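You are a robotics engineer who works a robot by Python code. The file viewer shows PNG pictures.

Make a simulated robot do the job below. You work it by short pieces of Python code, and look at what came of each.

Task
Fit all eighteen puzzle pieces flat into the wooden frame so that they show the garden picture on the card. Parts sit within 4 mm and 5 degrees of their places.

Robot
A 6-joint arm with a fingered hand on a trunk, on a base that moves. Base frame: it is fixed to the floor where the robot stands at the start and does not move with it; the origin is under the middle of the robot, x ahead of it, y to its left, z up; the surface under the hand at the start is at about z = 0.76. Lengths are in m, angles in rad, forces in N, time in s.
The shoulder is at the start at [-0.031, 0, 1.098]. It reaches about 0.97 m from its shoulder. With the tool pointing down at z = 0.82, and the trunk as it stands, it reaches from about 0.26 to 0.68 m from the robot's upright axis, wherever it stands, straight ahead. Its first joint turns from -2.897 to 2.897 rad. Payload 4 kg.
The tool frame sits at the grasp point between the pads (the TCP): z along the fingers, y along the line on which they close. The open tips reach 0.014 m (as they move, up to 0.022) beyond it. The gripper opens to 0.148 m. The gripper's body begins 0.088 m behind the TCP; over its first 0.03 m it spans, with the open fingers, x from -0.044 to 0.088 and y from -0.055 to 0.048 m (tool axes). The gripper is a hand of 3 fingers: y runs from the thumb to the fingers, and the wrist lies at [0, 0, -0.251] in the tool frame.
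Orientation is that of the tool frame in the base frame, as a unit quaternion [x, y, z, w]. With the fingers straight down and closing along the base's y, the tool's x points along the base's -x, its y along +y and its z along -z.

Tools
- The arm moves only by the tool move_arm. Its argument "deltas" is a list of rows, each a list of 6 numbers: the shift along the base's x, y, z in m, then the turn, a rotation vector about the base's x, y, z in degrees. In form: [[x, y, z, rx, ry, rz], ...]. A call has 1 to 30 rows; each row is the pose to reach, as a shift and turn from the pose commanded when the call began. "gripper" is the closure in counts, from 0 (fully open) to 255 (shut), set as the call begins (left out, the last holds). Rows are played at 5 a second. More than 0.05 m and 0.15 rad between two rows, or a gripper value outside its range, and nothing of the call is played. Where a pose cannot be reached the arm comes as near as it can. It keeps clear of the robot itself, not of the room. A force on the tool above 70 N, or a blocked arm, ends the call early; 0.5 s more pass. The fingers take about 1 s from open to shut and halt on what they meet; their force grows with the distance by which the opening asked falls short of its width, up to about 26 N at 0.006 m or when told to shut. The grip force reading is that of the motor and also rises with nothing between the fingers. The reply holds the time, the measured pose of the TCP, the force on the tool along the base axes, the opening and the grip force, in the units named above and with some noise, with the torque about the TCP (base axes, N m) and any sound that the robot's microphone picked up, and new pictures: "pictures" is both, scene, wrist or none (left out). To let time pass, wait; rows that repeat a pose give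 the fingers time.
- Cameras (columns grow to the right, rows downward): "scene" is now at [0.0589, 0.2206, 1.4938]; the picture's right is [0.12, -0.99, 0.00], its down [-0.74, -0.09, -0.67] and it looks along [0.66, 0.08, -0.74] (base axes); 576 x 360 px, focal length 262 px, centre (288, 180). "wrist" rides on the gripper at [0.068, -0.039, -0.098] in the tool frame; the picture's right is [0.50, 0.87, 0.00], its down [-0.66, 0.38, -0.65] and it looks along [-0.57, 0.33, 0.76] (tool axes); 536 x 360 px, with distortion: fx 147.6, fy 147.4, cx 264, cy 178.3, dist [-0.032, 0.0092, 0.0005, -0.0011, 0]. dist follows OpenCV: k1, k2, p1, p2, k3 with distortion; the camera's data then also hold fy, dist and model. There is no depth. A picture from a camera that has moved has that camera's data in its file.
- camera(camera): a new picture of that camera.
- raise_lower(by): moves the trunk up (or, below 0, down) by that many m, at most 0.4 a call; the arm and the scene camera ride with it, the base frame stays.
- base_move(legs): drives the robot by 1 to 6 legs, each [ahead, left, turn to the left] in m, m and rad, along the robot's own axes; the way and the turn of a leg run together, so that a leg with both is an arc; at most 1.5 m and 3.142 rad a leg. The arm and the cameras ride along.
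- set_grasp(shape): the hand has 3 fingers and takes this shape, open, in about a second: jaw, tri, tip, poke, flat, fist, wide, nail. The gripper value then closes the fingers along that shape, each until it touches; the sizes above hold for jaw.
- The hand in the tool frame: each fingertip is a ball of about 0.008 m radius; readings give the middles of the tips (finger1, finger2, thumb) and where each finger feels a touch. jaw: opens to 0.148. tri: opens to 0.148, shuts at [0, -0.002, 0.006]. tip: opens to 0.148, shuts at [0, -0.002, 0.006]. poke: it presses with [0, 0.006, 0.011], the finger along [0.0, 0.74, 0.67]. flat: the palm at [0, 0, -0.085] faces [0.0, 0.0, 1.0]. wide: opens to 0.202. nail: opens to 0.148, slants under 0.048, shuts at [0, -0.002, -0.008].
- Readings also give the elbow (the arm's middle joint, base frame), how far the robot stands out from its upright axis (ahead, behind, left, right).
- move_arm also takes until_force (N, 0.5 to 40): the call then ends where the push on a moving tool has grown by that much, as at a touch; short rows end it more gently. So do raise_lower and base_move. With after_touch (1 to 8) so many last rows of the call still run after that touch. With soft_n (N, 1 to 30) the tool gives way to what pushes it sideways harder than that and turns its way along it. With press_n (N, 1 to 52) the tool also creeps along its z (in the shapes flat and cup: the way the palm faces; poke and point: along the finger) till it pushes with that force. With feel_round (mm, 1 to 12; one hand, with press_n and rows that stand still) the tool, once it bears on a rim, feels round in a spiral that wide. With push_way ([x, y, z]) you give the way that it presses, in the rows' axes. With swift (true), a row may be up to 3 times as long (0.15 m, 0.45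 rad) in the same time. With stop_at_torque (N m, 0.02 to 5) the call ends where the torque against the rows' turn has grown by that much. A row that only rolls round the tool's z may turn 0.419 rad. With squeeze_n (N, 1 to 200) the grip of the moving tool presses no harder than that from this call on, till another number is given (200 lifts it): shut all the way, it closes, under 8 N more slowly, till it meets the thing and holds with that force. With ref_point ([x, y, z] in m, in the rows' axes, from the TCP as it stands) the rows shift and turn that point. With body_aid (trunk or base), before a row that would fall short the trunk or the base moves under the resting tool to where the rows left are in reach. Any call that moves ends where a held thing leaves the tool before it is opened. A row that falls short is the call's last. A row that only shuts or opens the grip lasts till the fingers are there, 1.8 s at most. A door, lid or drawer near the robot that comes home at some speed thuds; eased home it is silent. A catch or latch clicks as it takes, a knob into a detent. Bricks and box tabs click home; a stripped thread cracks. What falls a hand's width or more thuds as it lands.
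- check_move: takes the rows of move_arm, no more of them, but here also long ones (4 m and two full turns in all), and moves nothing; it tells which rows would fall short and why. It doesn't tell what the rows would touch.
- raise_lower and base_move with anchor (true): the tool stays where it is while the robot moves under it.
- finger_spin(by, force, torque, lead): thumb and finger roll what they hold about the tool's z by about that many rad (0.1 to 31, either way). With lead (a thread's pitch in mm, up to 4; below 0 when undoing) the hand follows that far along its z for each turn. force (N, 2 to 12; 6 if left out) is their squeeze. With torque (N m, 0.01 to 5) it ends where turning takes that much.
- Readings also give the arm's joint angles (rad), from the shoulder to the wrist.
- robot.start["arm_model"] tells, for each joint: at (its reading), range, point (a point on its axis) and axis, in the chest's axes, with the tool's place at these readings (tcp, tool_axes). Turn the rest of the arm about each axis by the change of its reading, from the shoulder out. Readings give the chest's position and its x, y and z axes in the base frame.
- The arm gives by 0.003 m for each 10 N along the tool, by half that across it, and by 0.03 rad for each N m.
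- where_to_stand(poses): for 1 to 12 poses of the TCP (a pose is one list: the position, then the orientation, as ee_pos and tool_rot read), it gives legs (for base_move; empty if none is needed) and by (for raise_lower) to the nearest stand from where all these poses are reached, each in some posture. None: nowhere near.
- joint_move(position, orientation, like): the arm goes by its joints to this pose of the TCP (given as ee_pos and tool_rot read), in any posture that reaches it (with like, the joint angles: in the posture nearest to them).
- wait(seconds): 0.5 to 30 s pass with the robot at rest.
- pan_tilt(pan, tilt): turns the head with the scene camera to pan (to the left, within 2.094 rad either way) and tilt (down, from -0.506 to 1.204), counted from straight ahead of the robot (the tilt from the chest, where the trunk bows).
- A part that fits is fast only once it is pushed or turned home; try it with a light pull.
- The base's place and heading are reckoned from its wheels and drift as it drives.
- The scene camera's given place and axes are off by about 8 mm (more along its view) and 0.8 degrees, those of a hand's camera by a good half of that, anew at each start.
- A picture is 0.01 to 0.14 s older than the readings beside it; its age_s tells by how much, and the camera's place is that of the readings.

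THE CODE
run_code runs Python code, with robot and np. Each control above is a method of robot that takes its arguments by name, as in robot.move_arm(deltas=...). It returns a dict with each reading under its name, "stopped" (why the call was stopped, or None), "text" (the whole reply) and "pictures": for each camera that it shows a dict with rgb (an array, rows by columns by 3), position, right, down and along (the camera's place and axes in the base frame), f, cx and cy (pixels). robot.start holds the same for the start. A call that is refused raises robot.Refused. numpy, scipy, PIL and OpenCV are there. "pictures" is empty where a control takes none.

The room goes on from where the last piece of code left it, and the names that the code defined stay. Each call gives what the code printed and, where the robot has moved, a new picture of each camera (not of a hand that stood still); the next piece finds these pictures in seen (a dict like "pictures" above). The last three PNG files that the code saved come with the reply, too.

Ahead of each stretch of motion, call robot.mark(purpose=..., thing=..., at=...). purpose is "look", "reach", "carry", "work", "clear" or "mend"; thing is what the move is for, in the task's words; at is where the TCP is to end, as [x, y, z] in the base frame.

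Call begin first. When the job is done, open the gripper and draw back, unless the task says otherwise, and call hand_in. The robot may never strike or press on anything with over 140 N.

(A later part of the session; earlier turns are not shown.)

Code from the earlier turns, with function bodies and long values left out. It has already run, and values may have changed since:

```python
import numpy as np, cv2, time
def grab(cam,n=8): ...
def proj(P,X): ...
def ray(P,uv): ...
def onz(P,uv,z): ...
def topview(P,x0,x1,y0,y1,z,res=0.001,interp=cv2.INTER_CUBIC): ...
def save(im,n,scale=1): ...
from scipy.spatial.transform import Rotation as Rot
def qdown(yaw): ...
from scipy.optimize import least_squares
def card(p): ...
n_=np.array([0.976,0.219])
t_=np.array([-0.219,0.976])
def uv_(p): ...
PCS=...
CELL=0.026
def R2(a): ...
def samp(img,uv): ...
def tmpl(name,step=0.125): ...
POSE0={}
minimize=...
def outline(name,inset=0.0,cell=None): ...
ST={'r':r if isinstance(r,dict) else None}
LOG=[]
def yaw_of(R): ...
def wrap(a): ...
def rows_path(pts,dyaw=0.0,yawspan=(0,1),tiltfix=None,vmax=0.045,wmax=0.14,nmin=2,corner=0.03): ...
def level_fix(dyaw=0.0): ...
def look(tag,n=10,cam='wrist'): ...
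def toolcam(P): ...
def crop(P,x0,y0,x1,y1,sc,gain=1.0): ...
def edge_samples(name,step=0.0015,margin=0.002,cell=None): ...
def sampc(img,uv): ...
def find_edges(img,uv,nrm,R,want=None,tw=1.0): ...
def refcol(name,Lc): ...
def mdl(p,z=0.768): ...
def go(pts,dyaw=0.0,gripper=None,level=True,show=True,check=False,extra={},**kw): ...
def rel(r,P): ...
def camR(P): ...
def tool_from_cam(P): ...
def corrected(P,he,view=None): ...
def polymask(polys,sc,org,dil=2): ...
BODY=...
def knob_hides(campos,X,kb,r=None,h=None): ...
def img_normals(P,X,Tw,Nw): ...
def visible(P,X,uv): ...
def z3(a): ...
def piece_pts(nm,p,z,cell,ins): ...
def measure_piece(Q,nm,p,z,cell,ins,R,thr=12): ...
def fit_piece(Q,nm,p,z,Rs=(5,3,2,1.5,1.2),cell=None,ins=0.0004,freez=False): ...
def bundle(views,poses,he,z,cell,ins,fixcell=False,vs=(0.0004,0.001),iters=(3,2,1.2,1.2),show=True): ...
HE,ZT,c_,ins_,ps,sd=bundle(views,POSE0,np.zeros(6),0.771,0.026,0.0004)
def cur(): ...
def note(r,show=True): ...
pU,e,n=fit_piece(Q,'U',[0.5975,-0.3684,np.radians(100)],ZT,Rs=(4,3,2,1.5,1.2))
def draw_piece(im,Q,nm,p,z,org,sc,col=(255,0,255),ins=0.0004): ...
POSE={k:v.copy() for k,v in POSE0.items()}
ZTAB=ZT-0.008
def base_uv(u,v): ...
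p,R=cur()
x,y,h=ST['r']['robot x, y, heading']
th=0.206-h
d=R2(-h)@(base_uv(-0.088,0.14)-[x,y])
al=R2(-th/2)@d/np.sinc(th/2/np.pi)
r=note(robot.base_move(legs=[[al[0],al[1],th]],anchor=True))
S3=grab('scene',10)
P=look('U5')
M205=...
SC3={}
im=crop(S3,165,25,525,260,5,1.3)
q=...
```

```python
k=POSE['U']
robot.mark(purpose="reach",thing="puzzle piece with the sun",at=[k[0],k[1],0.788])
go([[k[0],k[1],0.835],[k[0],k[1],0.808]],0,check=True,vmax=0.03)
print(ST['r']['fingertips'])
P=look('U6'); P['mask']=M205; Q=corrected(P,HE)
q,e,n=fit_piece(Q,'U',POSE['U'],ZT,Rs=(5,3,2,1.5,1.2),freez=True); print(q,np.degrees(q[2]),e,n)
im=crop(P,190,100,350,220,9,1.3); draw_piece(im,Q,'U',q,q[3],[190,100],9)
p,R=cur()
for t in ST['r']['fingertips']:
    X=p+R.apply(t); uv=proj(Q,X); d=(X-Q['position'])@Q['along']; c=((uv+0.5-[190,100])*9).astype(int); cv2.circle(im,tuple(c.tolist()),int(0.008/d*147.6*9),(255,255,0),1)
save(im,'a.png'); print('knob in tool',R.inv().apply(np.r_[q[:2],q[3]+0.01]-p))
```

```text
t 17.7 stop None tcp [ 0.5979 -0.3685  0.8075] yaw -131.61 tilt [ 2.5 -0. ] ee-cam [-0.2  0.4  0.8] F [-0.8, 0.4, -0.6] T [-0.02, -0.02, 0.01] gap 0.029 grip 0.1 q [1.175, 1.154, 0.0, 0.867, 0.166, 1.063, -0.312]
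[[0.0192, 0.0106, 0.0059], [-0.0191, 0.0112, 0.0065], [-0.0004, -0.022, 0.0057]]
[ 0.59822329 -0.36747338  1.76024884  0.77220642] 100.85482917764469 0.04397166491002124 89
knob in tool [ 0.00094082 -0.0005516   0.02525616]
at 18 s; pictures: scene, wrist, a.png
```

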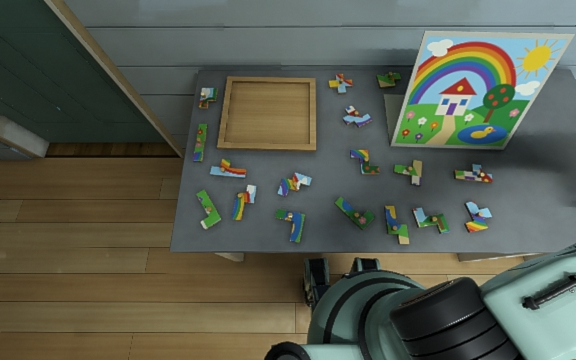

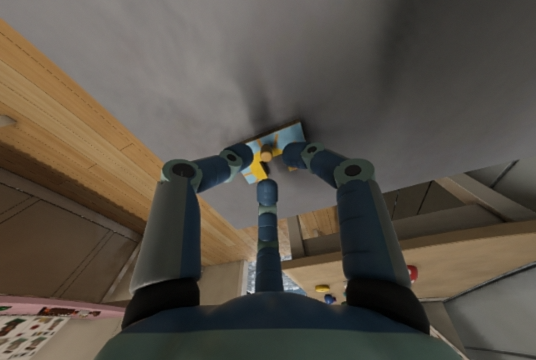

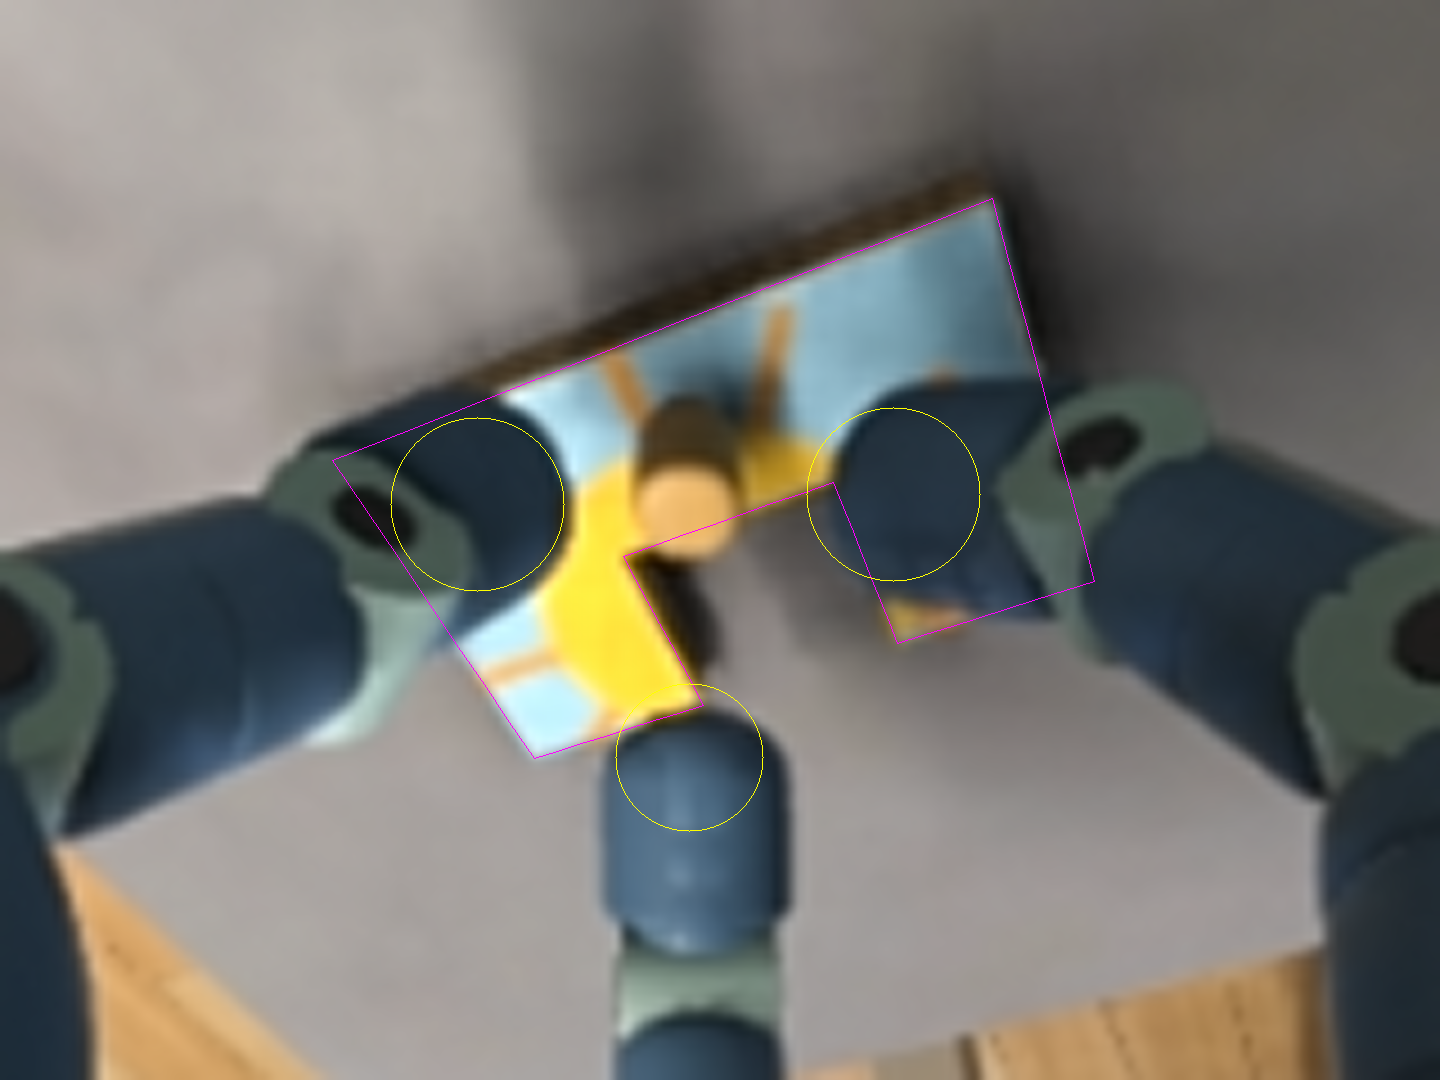

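```python
p,R=cur(); tg=np.r_[q[:2],0.7865]-R.apply([0.0005,0.0008,0]); d=tg-p
note(robot.move_arm(deltas=[[d[0],d[1],d[2]*.5,0,0,0],[d[0],d[1],d[2],0,0,0]],until_force=2.5,pictures='wrist'))
print(ST['r']['fingertips'])
P=look('U7'); P['mask']=M205; Q=corrected(P,HE)
q,e,n=fit_piece(Q,'U',POSE['U'],ZT,Rs=(5,3,2,1.5,1.2),freez=True); print(q,np.degrees(q[2]),e,n)
im=crop(P,190,100,350,220,9,1.3); draw_piece(im,Q,'U',q,q[3],[190,100],9)
p,R=cur()
save(im,'a.png'); print('knob in tool',R.inv().apply(np.r_[q[:2],q[3]]-p))
```

```text
t 19.0 stop None tcp [ 0.5978 -0.3668  0.7857] yaw -131.67 tilt [ 2.5 -0.7] ee-cam [-1.1 -0.8 -1.3] F [-0.1, -0.3, -0.7] T [-0.02, -0.03, -0.01] gap 0.029 grip 0.0 q [1.171, 1.187, 0.0, 0.866, 0.168, 1.033, -0.314]
[[0.0192, 0.0106, 0.0059], [-0.0191, 0.0112, 0.0065], [-0.0004, -0.022, 0.0057]]
[ 0.59931546 -0.36682757  1.76320187  0.77209494] 101.02402556829604 0.0840708992649544 85
knob in tool [0.00098239 0.00114757 0.01362004]
at 19 s; pictures: scene, wrist, a.png
```

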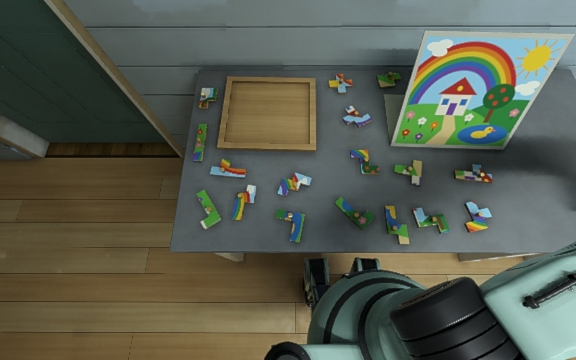

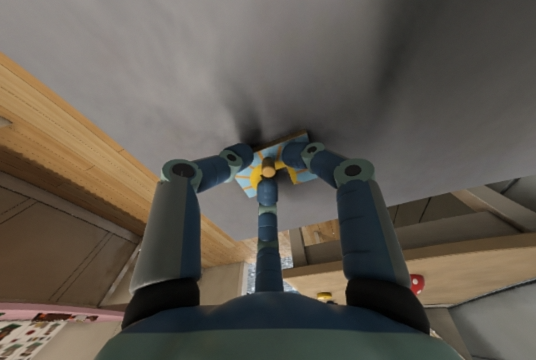

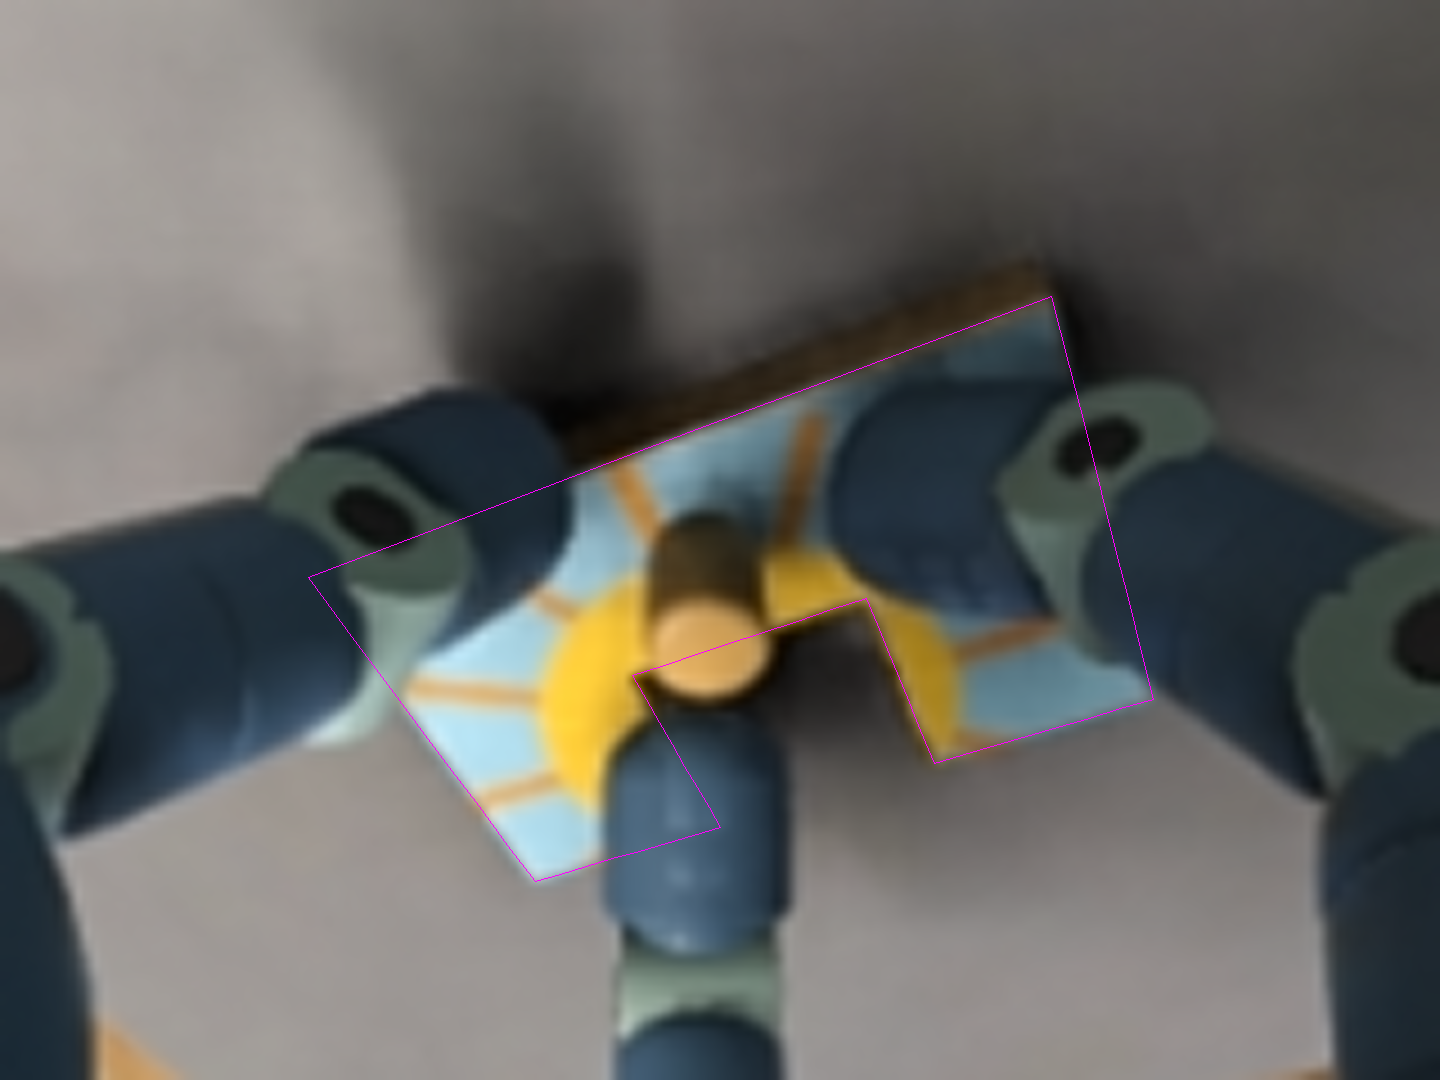

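```python
r=note(robot.move_arm(deltas=[[0,0,0,0,0,0]],gripper=255,squeeze_n=5,pictures='wrist')); print(r['fingertips'])
P=look('U8'); Q=corrected(P,HE)
im=crop(P,190,100,350,220,9,1.3); draw_piece(im,Q,'U',q,q[3],[190,100],9); save(im,'a.png')
```

```text
t 20.3 stop None tcp [ 0.5978 -0.3668  0.7857] yaw -131.66 tilt [ 2.4 -0.7] ee-cam [-1.1 -0.8 -1.3] F [0.1, 0.0, 0.1] T [-0.03, 0.02, 0.01] gap 0.0073 grip 4.7 q [1.171, 1.187, 0.0, 0.866, 0.168, 1.033, -0.314]
   >> ['mean force: [0.16, -0.26, 0.13]', 'touch: [[0.0061, 0.0031, 0.0054], [-0.0047, 0.003, 0.0056], [0.0006, -0.005, 0.0056]]']
[[0.0111, 0.0059, 0.0056], [-0.01, 0.0061, 0.0056], [0.0007, -0.0102, 0.0058]]
at 20 s; pictures: scene, wrist, a.png
```

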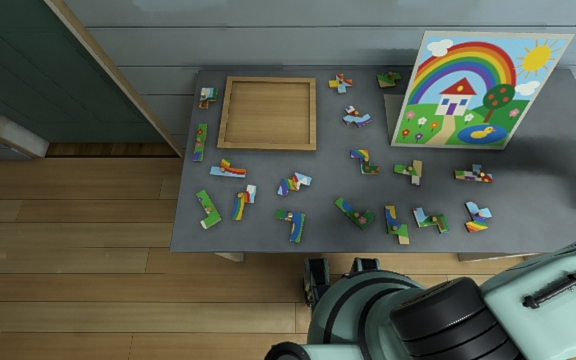

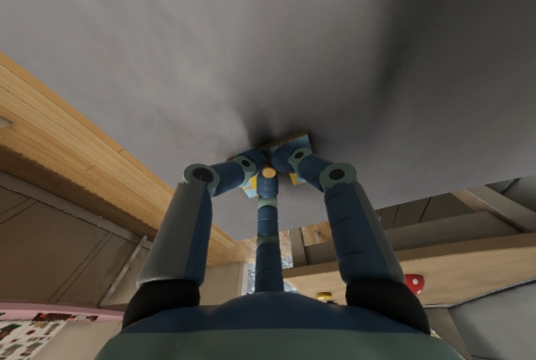

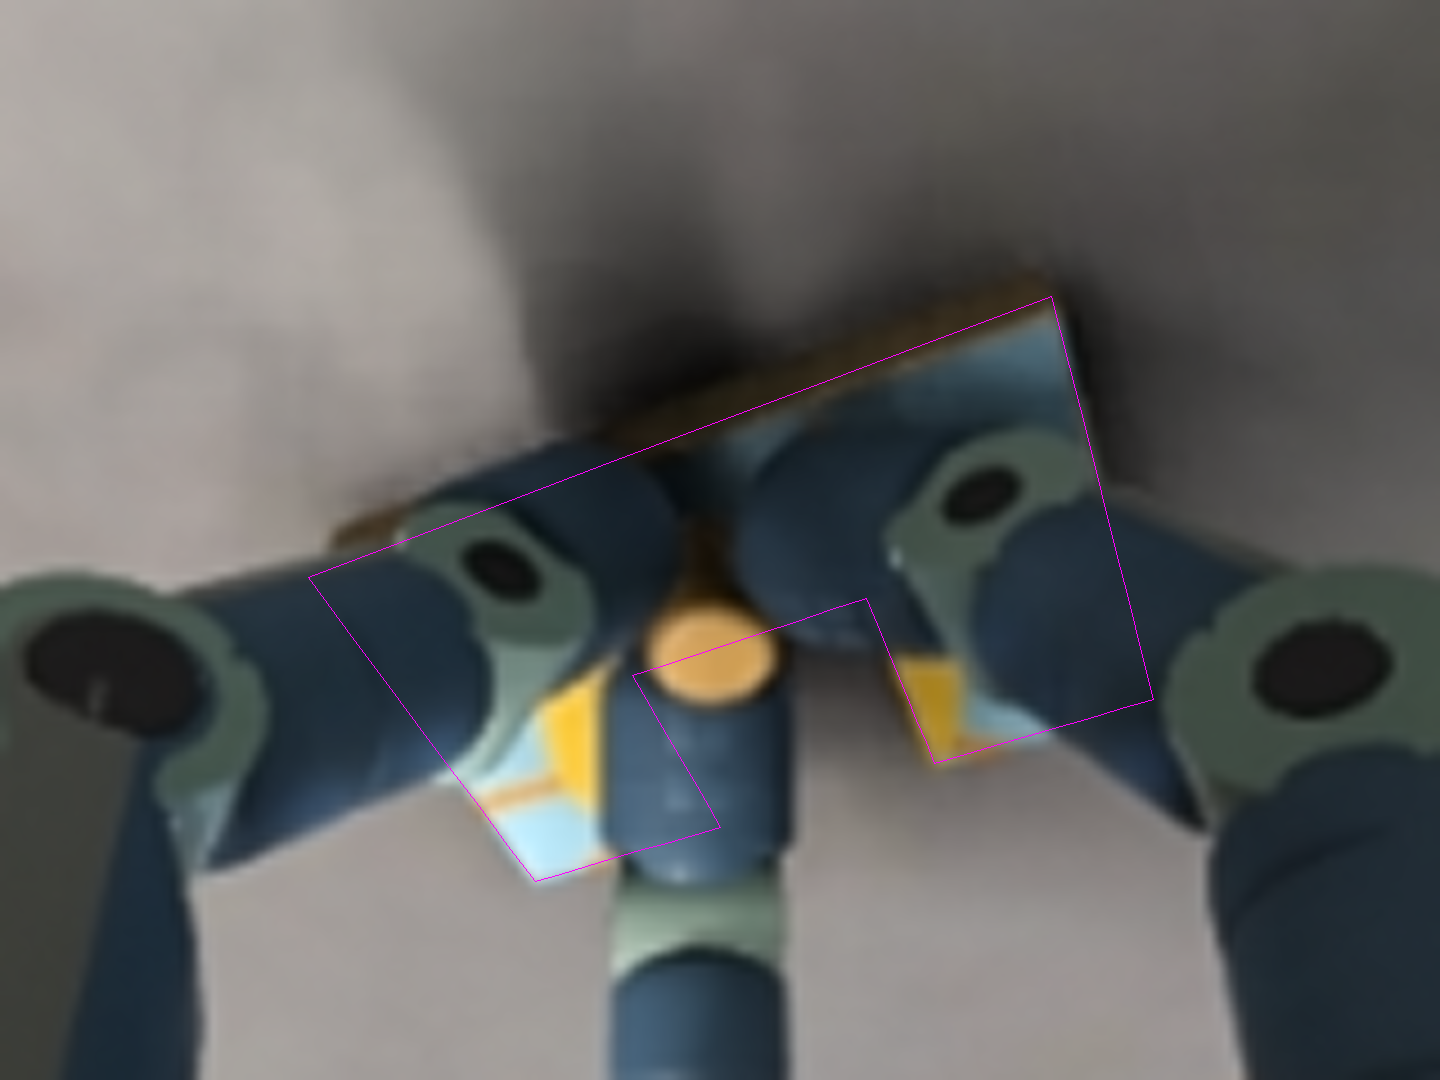

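```python
MCL=polymask([[(-40,600),(0,585),(60,570),(140,578),(180,595),(330,550),(395,535),(410,497),(500,462),(580,436),(640,452),(680,500),(684,560),(655,610),(620,655),(535,712),(500,765),(440,790),(210,872),(205,1080),(-40,1080)],
 [(735,540),(755,470),(820,425),(900,415),(990,432),(1050,425),(1095,450),(1125,485),(1280,565),(1380,565),(1440,585),(1500,640),(1500,1080),(1245,1080),(1205,835),(1050,740),(975,690),(965,655),(850,650),(780,630),(745,590)],
 [(600,690),(625,645),(660,700),(760,700),(785,650),(797,700),(795,860),(790,1080),(608,1080),(608,860)]],9,(190,100),1)|polymask([[(280,1080),(365,990),(400,880),(470,620),(548,545),(548,500),(580,490),(620,620),(640,620),(600,860),(600,915),(690,890),(765,875),(772,640),(835,640),(850,875),(920,890),(1030,915),(1015,830),(975,600),(1020,500),(1075,500),(1100,560),(1225,860),(1290,990),(1400,1080)]],3,(0,0),2)
P['mask']=MCL
im=P['rgb'].copy(); im[MCL]=im[MCL]*0.6+[90,0,0]; save(im[60:330,110:430]*1.3,'a.png',4)
oc=(np.array([[313,255],[755,266],[757,623],[261,611]])+0.5)/5-0.5+[165,25]
ic=(np.array([[335,281],[724,289],[724,597],[295,586]])+0.5)/5-0.5+[165,25]
for c in(oc,ic):
    X=onz(S3,c,0.776); print(X[:,:2].round(4).tolist(),np.linalg.norm(X-np.roll(X,-1,0),axis=1).round(4),X.mean(0).round(4),uv_(X.mean(0)),np.degrees(np.arctan2(*(X[1]-X[0]+X[2]-X[3])[1::-1])))
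save(crop(S3,210,68,325,158,12,1.3),'b.png')
```

```text
[[0.8141, 0.7528], [0.8687, 0.4611], [0.6042, 0.4125], [0.5487, 0.7029]] [0.2967 0.2689 0.2957 0.2701] [0.7089 0.5823 0.776 ] [0.44942946 0.4131019 ] -79.29329130854885
[[0.7962, 0.7319], [0.8452, 0.4778], [0.6172, 0.4349], [0.5693, 0.6883]] [0.2588 0.232  0.2579 0.2311] [0.707  0.5832 0.776 ] [0.44772998 0.41439915] -79.18312959422538
at 20 s; pictures: a.png, b.png
```

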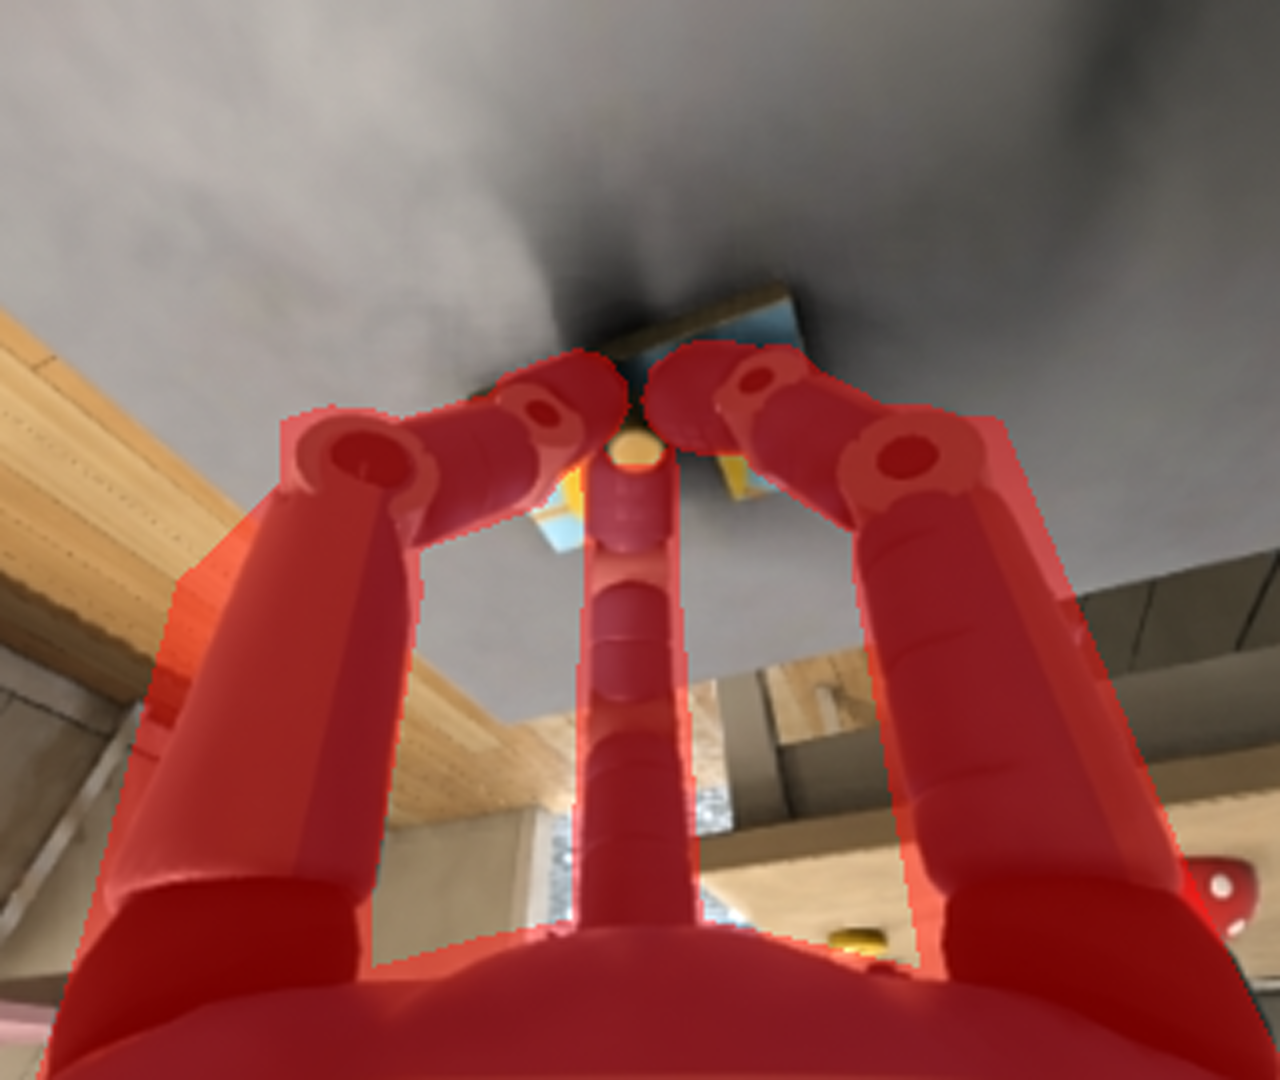

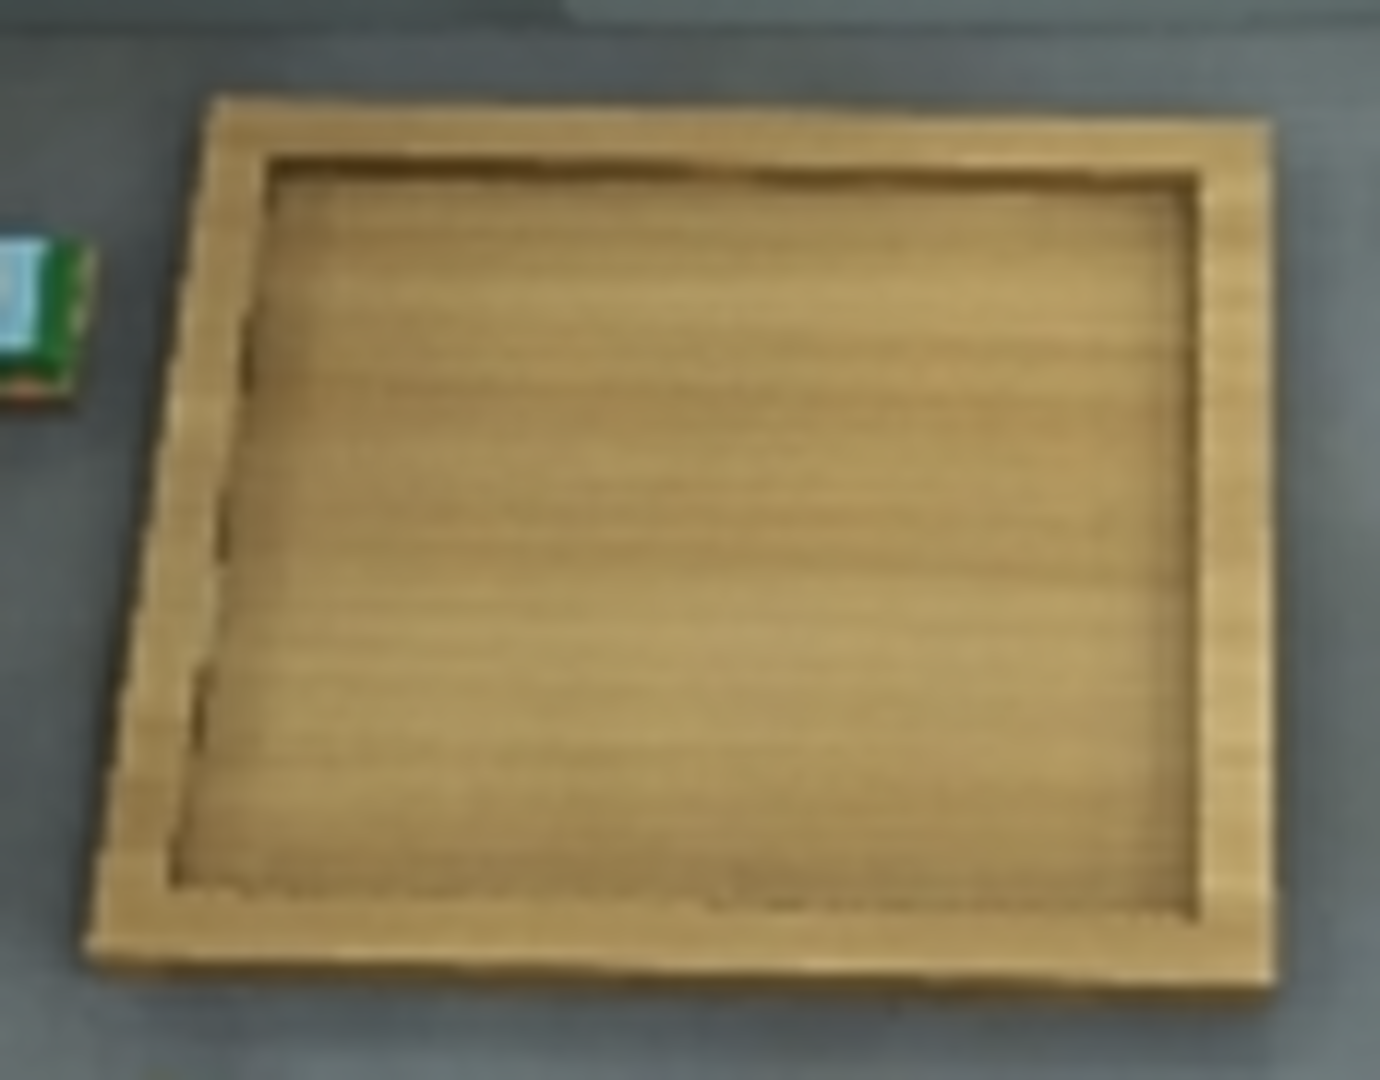

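```python
FR=np.array([0.7089,0.5805,np.radians(-79.25)])
def slot(nm,F=None):
    F=FR if F is None else F; r_,c_=PCS[nm][1]
    return np.r_[F[:2]+R2(F[2])@np.array([(c_-4.5)*CELL,(4-r_)*CELL]),F[2]]
def U3(u,v,z): return np.r_[base_uv(u,v),z]
p,R=cur(); sU=slot('U'); print(sU,uv_(sU[:2]))
dy=wrap(sU[2]-q[2]); dy=dy if dy>0 else dy+2*np.pi
robot.mark(purpose="carry",thing="puzzle piece with the sun",at=[sU[0],sU[1],0.792])
go([[p[0],p[1],0.85],U3(0.19,-0.2,0.86),U3(0.21,0.08,0.86),U3(0.36,0.25,0.86),U3(0.46,0.29,0.855)],dy,check=True,yawspan=(0.06,1),vmax=0.049,wmax=0.148,corner=0.06)
print(ST['r']['fingertips'])
P=look('U9'); P['mask']=MCL
save(P['rgb']*1.2,'a.png',3)
save(crop(P,190,100,350,220,9,1.3),'b.png')
```

```text
[ 0.80735444  0.48010218 -1.38317343] [0.52312031 0.2917691 ]
t 25.9 stop None tcp [0.7463 0.4649 0.8566] yaw 48.16 tilt [-2.4 -2. ] ee-cam [ 0.5 -0.1  2. ] F [0.2, 0.1, 0.3] T [0.01, -0.01, 0.02] gap 0.0079 grip 4.8 q [-0.255, 0.742, 0.0, 1.389, -0.052, 0.864, -1.911]
   >> ['touch: [[0.0056, 0.0026, 0.0054], [-0.0047, 0.0024, 0.0058], [0.0006, -0.0047, 0.0049]]']
[[0.0111, 0.0059, 0.0056], [-0.01, 0.0061, 0.0056], [0.0007, -0.0102, 0.0058]]
at 26 s; pictures: scene, wrist, a.png, b.png
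```

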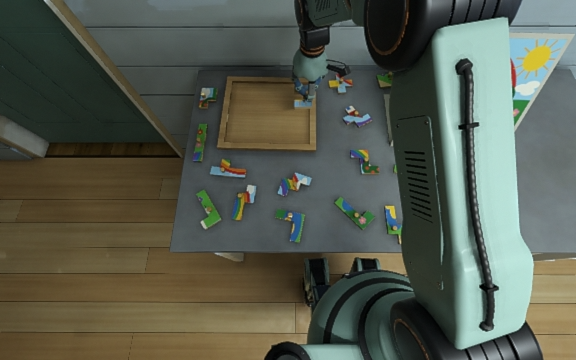

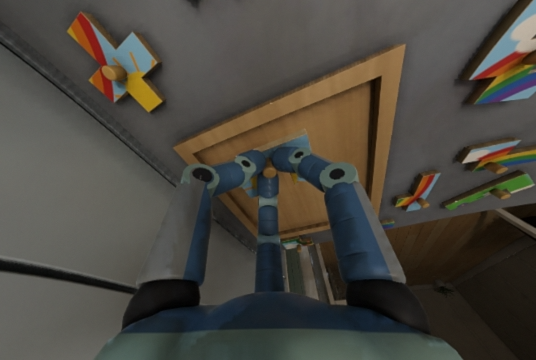

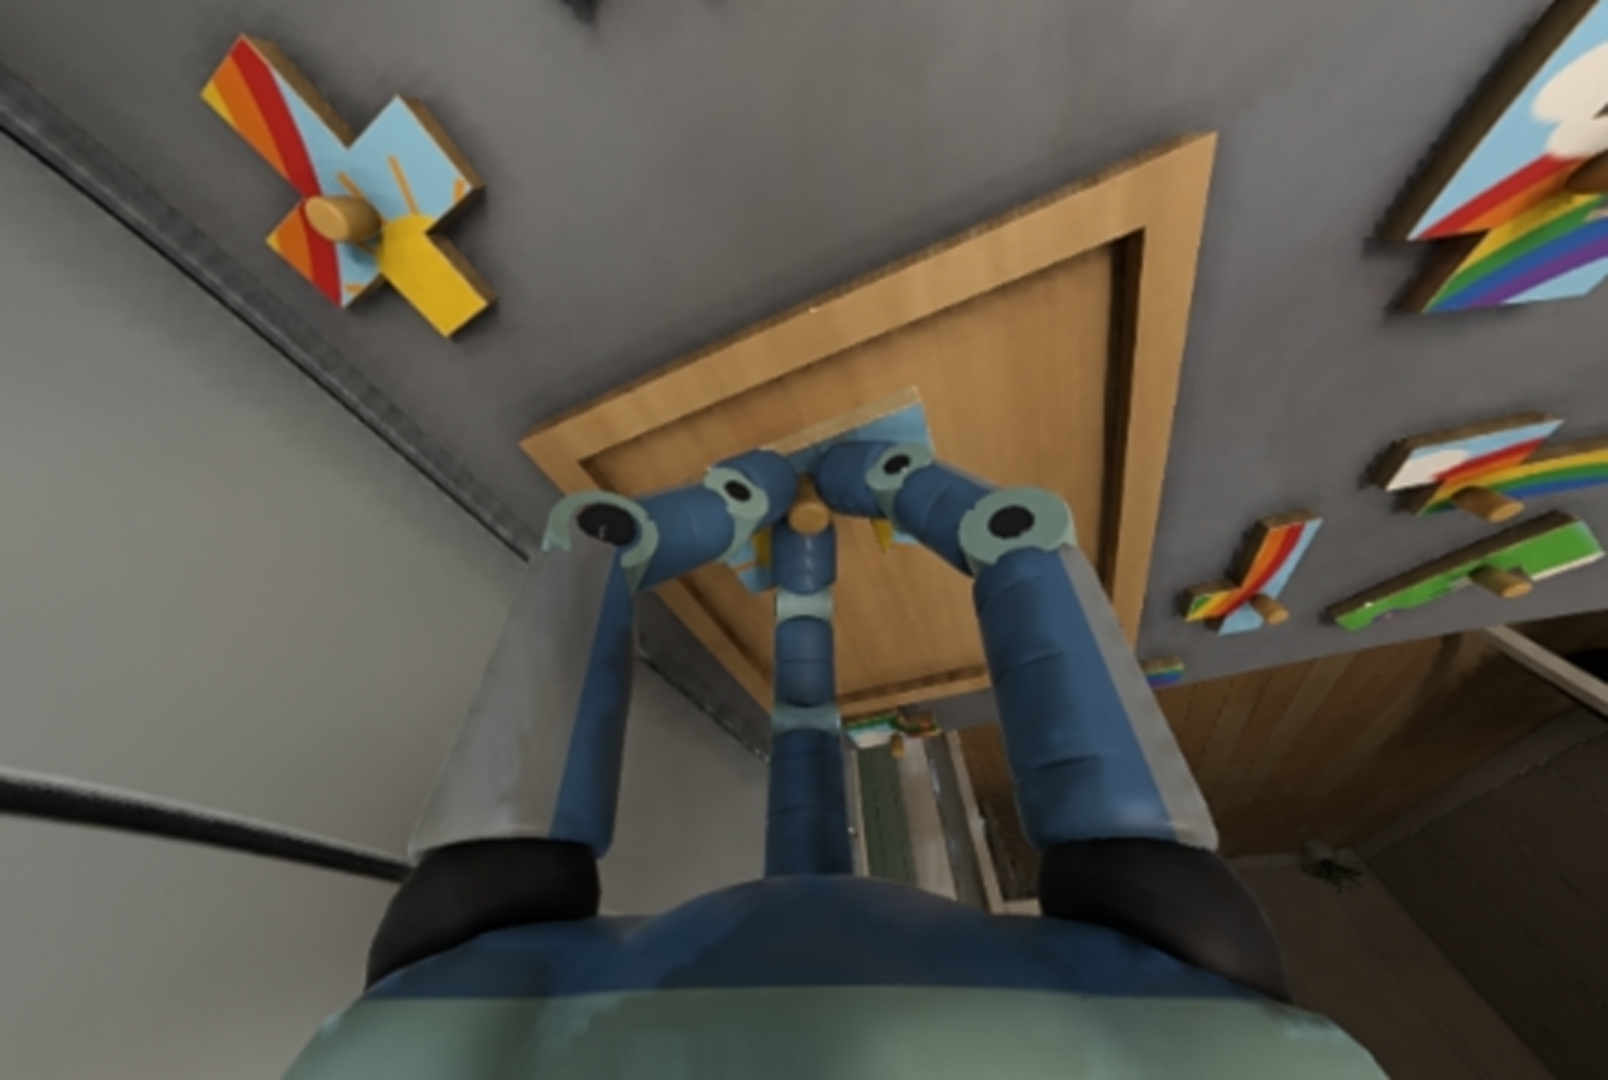

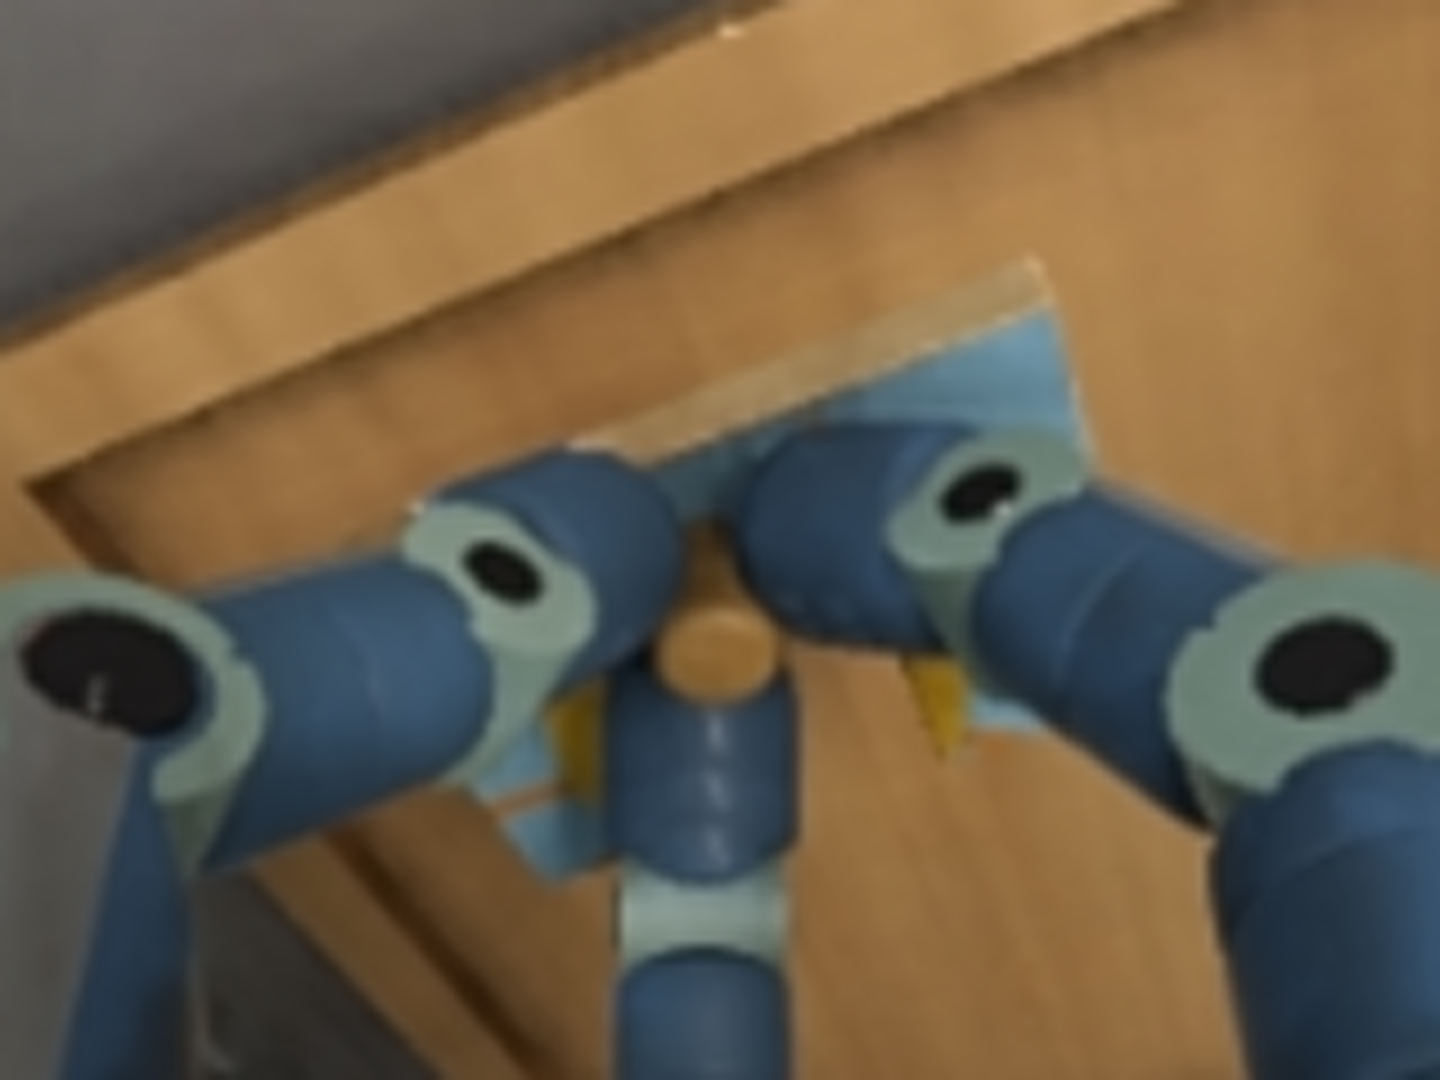

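```python
FD=dict(a=0.1305,b=0.1175,w=0.018,zt=0.777,zf=0.768)
def frame_samples(step=0.003):
    """rows: side normal (2), along (-1..1), kind: 0 inner top, 1 outer top, 2 inner bottom"""
    out=[]
    for kind in(0,1,2):
        for nx,ny in[(1,0),(-1,0),(0,1),(0,-1)]:
            n=int((0.234 if nx else 0.26)/step)
            for t in np.linspace(-0.975,0.975,n): out.append([nx,ny,t,kind])
    return np.array(out)
FS=frame_samples()
def frame_pts(p,fd,idx=None):
    F=FS if idx is None else FS[idx]; o=(F[:,3]==1)*fd['w']; a=fd['a']+o; b=fd['b']+o
    L=np.stack([np.where(F[:,0]!=0,F[:,0],F[:,2])*a,np.where(F[:,1]!=0,F[:,1],F[:,2])*b],-1)
    return np.c_[L@R2(p[2]).T+p[:2],np.where(F[:,3]==2,fd['zf'],fd['zt'])]
def held_hides(Q,X,held,grow=0.002):
    """held: (name, 3x3 rotation, origin of the top face)"""
    if held is None: return np.zeros(len(X),bool)
    nm,Rp,o=held; c=Rp.T@(Q['position']-o); x=(X-o)@Rp; out=np.zeros(len(X),bool)
    poly=(outline(nm,-grow)*1e4).astype(np.float32)
    for zz in(0,-0.004,-0.008):
        t=(zz-c[2])/(x[:,2]-c[2]); h=c+t[:,None]*(x-c)
        near=(t<1.02)&(np.abs(h[:,:2]).max(1)<0.09)
        for i in np.nonzero(near&~out)[0]: out[i]=cv2.pointPolygonTest(poly,(float(h[i,0]*1e4),float(h[i,1]*1e4)),False)>=0
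    return out
def measure_frame(Q,p,fd,R,held=None,kinds=(0,1),thr=5,knobs=None,skip=None):
    X=frame_pts(p,fd); Nn=FS[:,:2]@R2(p[2]).T; Tn=np.stack([-Nn[:,1],Nn[:,0]],-1)
    sg=np.where(FS[:,3]==0,1,-1)[:,None]   # towards the brighter side
    uv,nr,sc=img_normals(Q,X,z3(Tn),z3(Nn*sg))
    ok=visible(Q,X,uv)&np.isin(FS[:,3],kinds)&(sc>150)
    ok&=(FS[:,3]!=2)|(((X[:,:2]-Q['position'][:2])*Nn).sum(1)>0.03)
    ok&=~held_hides(Q,X,held)
    if knobs is not None and len(knobs): ok&=~knob_hides(Q['position'],X,knobs)
    if skip is not None: ok&=~skip
    i=np.nonzero(ok)[0]
    if len(i)==0: return i,np.zeros((0,2)),np.zeros((0,2))
    off,m=find_edges(Q['rgb'],uv[i],nr[i],R,np.tile([1.0,0.7,0.35],(len(i),1)),tw=1.5); g=m>thr
    return i[g],(uv[i]+off[:,None]*nr[i])[g],nr[i][g]
P=LOG[-1]; Q=corrected(P,HE); p,R=cur()
held=('U',Rot.from_euler('z',FR[2]).as_matrix(),p+[0,0,-0.0136])
x=np.r_[FR,0.777,0.1305,0.1175,0.018,0.768]
c3=onz(Q,np.array([[1215,132],[520,443],[1143,230],[580,460]])/3-.33,0.777); print(c3)
x[:2]=(c3[0,:2]+c3[1,:2])/2-R2(FR[2])@[0.1485,0]; print(x[:2])
mk=lambda x:dict(zt=x[3],a=x[4],b=x[5],w=x[6],zf=x[7])
for Rr in(4,3,2,1.5,1.2,1.2):
    i,tg,nr=measure_frame(Q,x[:3],mk(x),Rr,held,kinds=(0,1,2) if Rr<2.5 else (0,1))
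    f=lambda x:np.r_[((proj(Q,frame_pts(x[:3],mk(x),i))-tg)*nr).sum(1),(x[4]-x[5]-0.013)*1e5,(x[4]-0.1305)*1e5,(x[7]-0.768)*10]
    r_=least_squares(f,x,loss='cauchy',f_scale=max(0.15,Rr/6),x_scale=1e-3); x=r_.x; print(x.round(5),np.degrees(x[2]).round(2),np.median(np.abs(r_.fun)).round(3),len(i))
e=r_.fun[:len(i)]
for key in np.unique(FS[i][:,[0,1,3]],axis=0):
    m=(FS[i][:,[0,1,3]]==key).all(1); print(key,m.sum(),np.median(e[m]).round(2),e[m].std().round(2))
im=crop(P,160,30,420,250,6,1.3)
for t in tg: cv2.circle(im,tuple(((t+.5-[160,30])*6).astype(int).tolist()),1,(0,255,255),-1)
save(im,'a.png'); XF=x.copy()
for nm in('X','W','Ya','Na','La'):
    qq,e,n=fit_piece(Q,nm,SC3[nm]+[0.003,-0.003,0],ZT,Rs=(12,8,5,3,2,1.5,1.2),freez=nm=='X'); print(nm,qq.round(4),((qq[:3]-SC3[nm])*[1e3,1e3,57.3]).round(2),round(e,2),n)
```

```text
[[0.60563442 0.41075468 0.777     ]
 [0.87390446 0.4602471  0.777     ]
 [0.61972194 0.4327611  0.777     ]
 [0.85169744 0.47444173 0.777     ]]
[0.71207062 0.58139477]
[ 0.71324  0.5805  -1.39018  0.77934  0.1305   0.1175   0.0179   0.768  ] -79.65 0.061 454
[ 0.71324  0.58051 -1.39024  0.77931  0.1305   0.1175   0.01791  0.768  ] -79.66 0.066 452
[ 0.71326  0.58052 -1.39009  0.77933  0.1305   0.1175   0.01791  0.7689 ] -79.65 0.069 550
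[ 0.71325  0.58051 -1.39014  0.77932  0.1305   0.1175   0.01791  0.76897] -79.65 0.068 550
[ 0.71325  0.58051 -1.39013  0.77932  0.1305   0.1175   0.01791  0.769  ] -79.65 0.067 550
[ 0.71325  0.58051 -1.39012  0.77932  0.1305   0.1175   0.01791  0.76901] -79.65 0.067 550
[-1.  0.  0.] 36 0.15 0.07
[-1.  0.  1.] 31 0.06 0.04
[-1.  0.  2.] 35 0.04 0.08
[ 0. -1.  0.] 60 -0.04 0.09
[ 0. -1.  1.] 78 -0.01 0.07
[ 0. -1.  2.] 20 -1.04 0.36
[0. 1. 0.] 41 0.08 0.06
[0. 1. 1.] 50 0.1 0.08
[0. 1. 2.] 43 -0.03 0.27
[1. 0. 0.] 78 -0.02 0.07
[1. 0. 1.] 78 -0.02 0.07
X [0.8772 0.3727 1.8425 0.7712] [ 5.82 -4.3  -0.77] 0.11 163
W [0.4848 0.4495 3.0151 0.7709] [ 3.89 -3.14  0.13] 0.07 88
Ya [0.4851 0.6612 1.6793 0.7709] [ 4.74 -0.28 -0.37] 0.15 156
Na [ 0.4195  0.5916 -3.0578  0.7709] [ 4.89 -1.23 -0.64] 0.09 102
La [0.3669 0.6611 2.3696 0.7709] [ 5.04 -0.55 -0.23] 0.12 118
at 26 s; pictures: a.png
```

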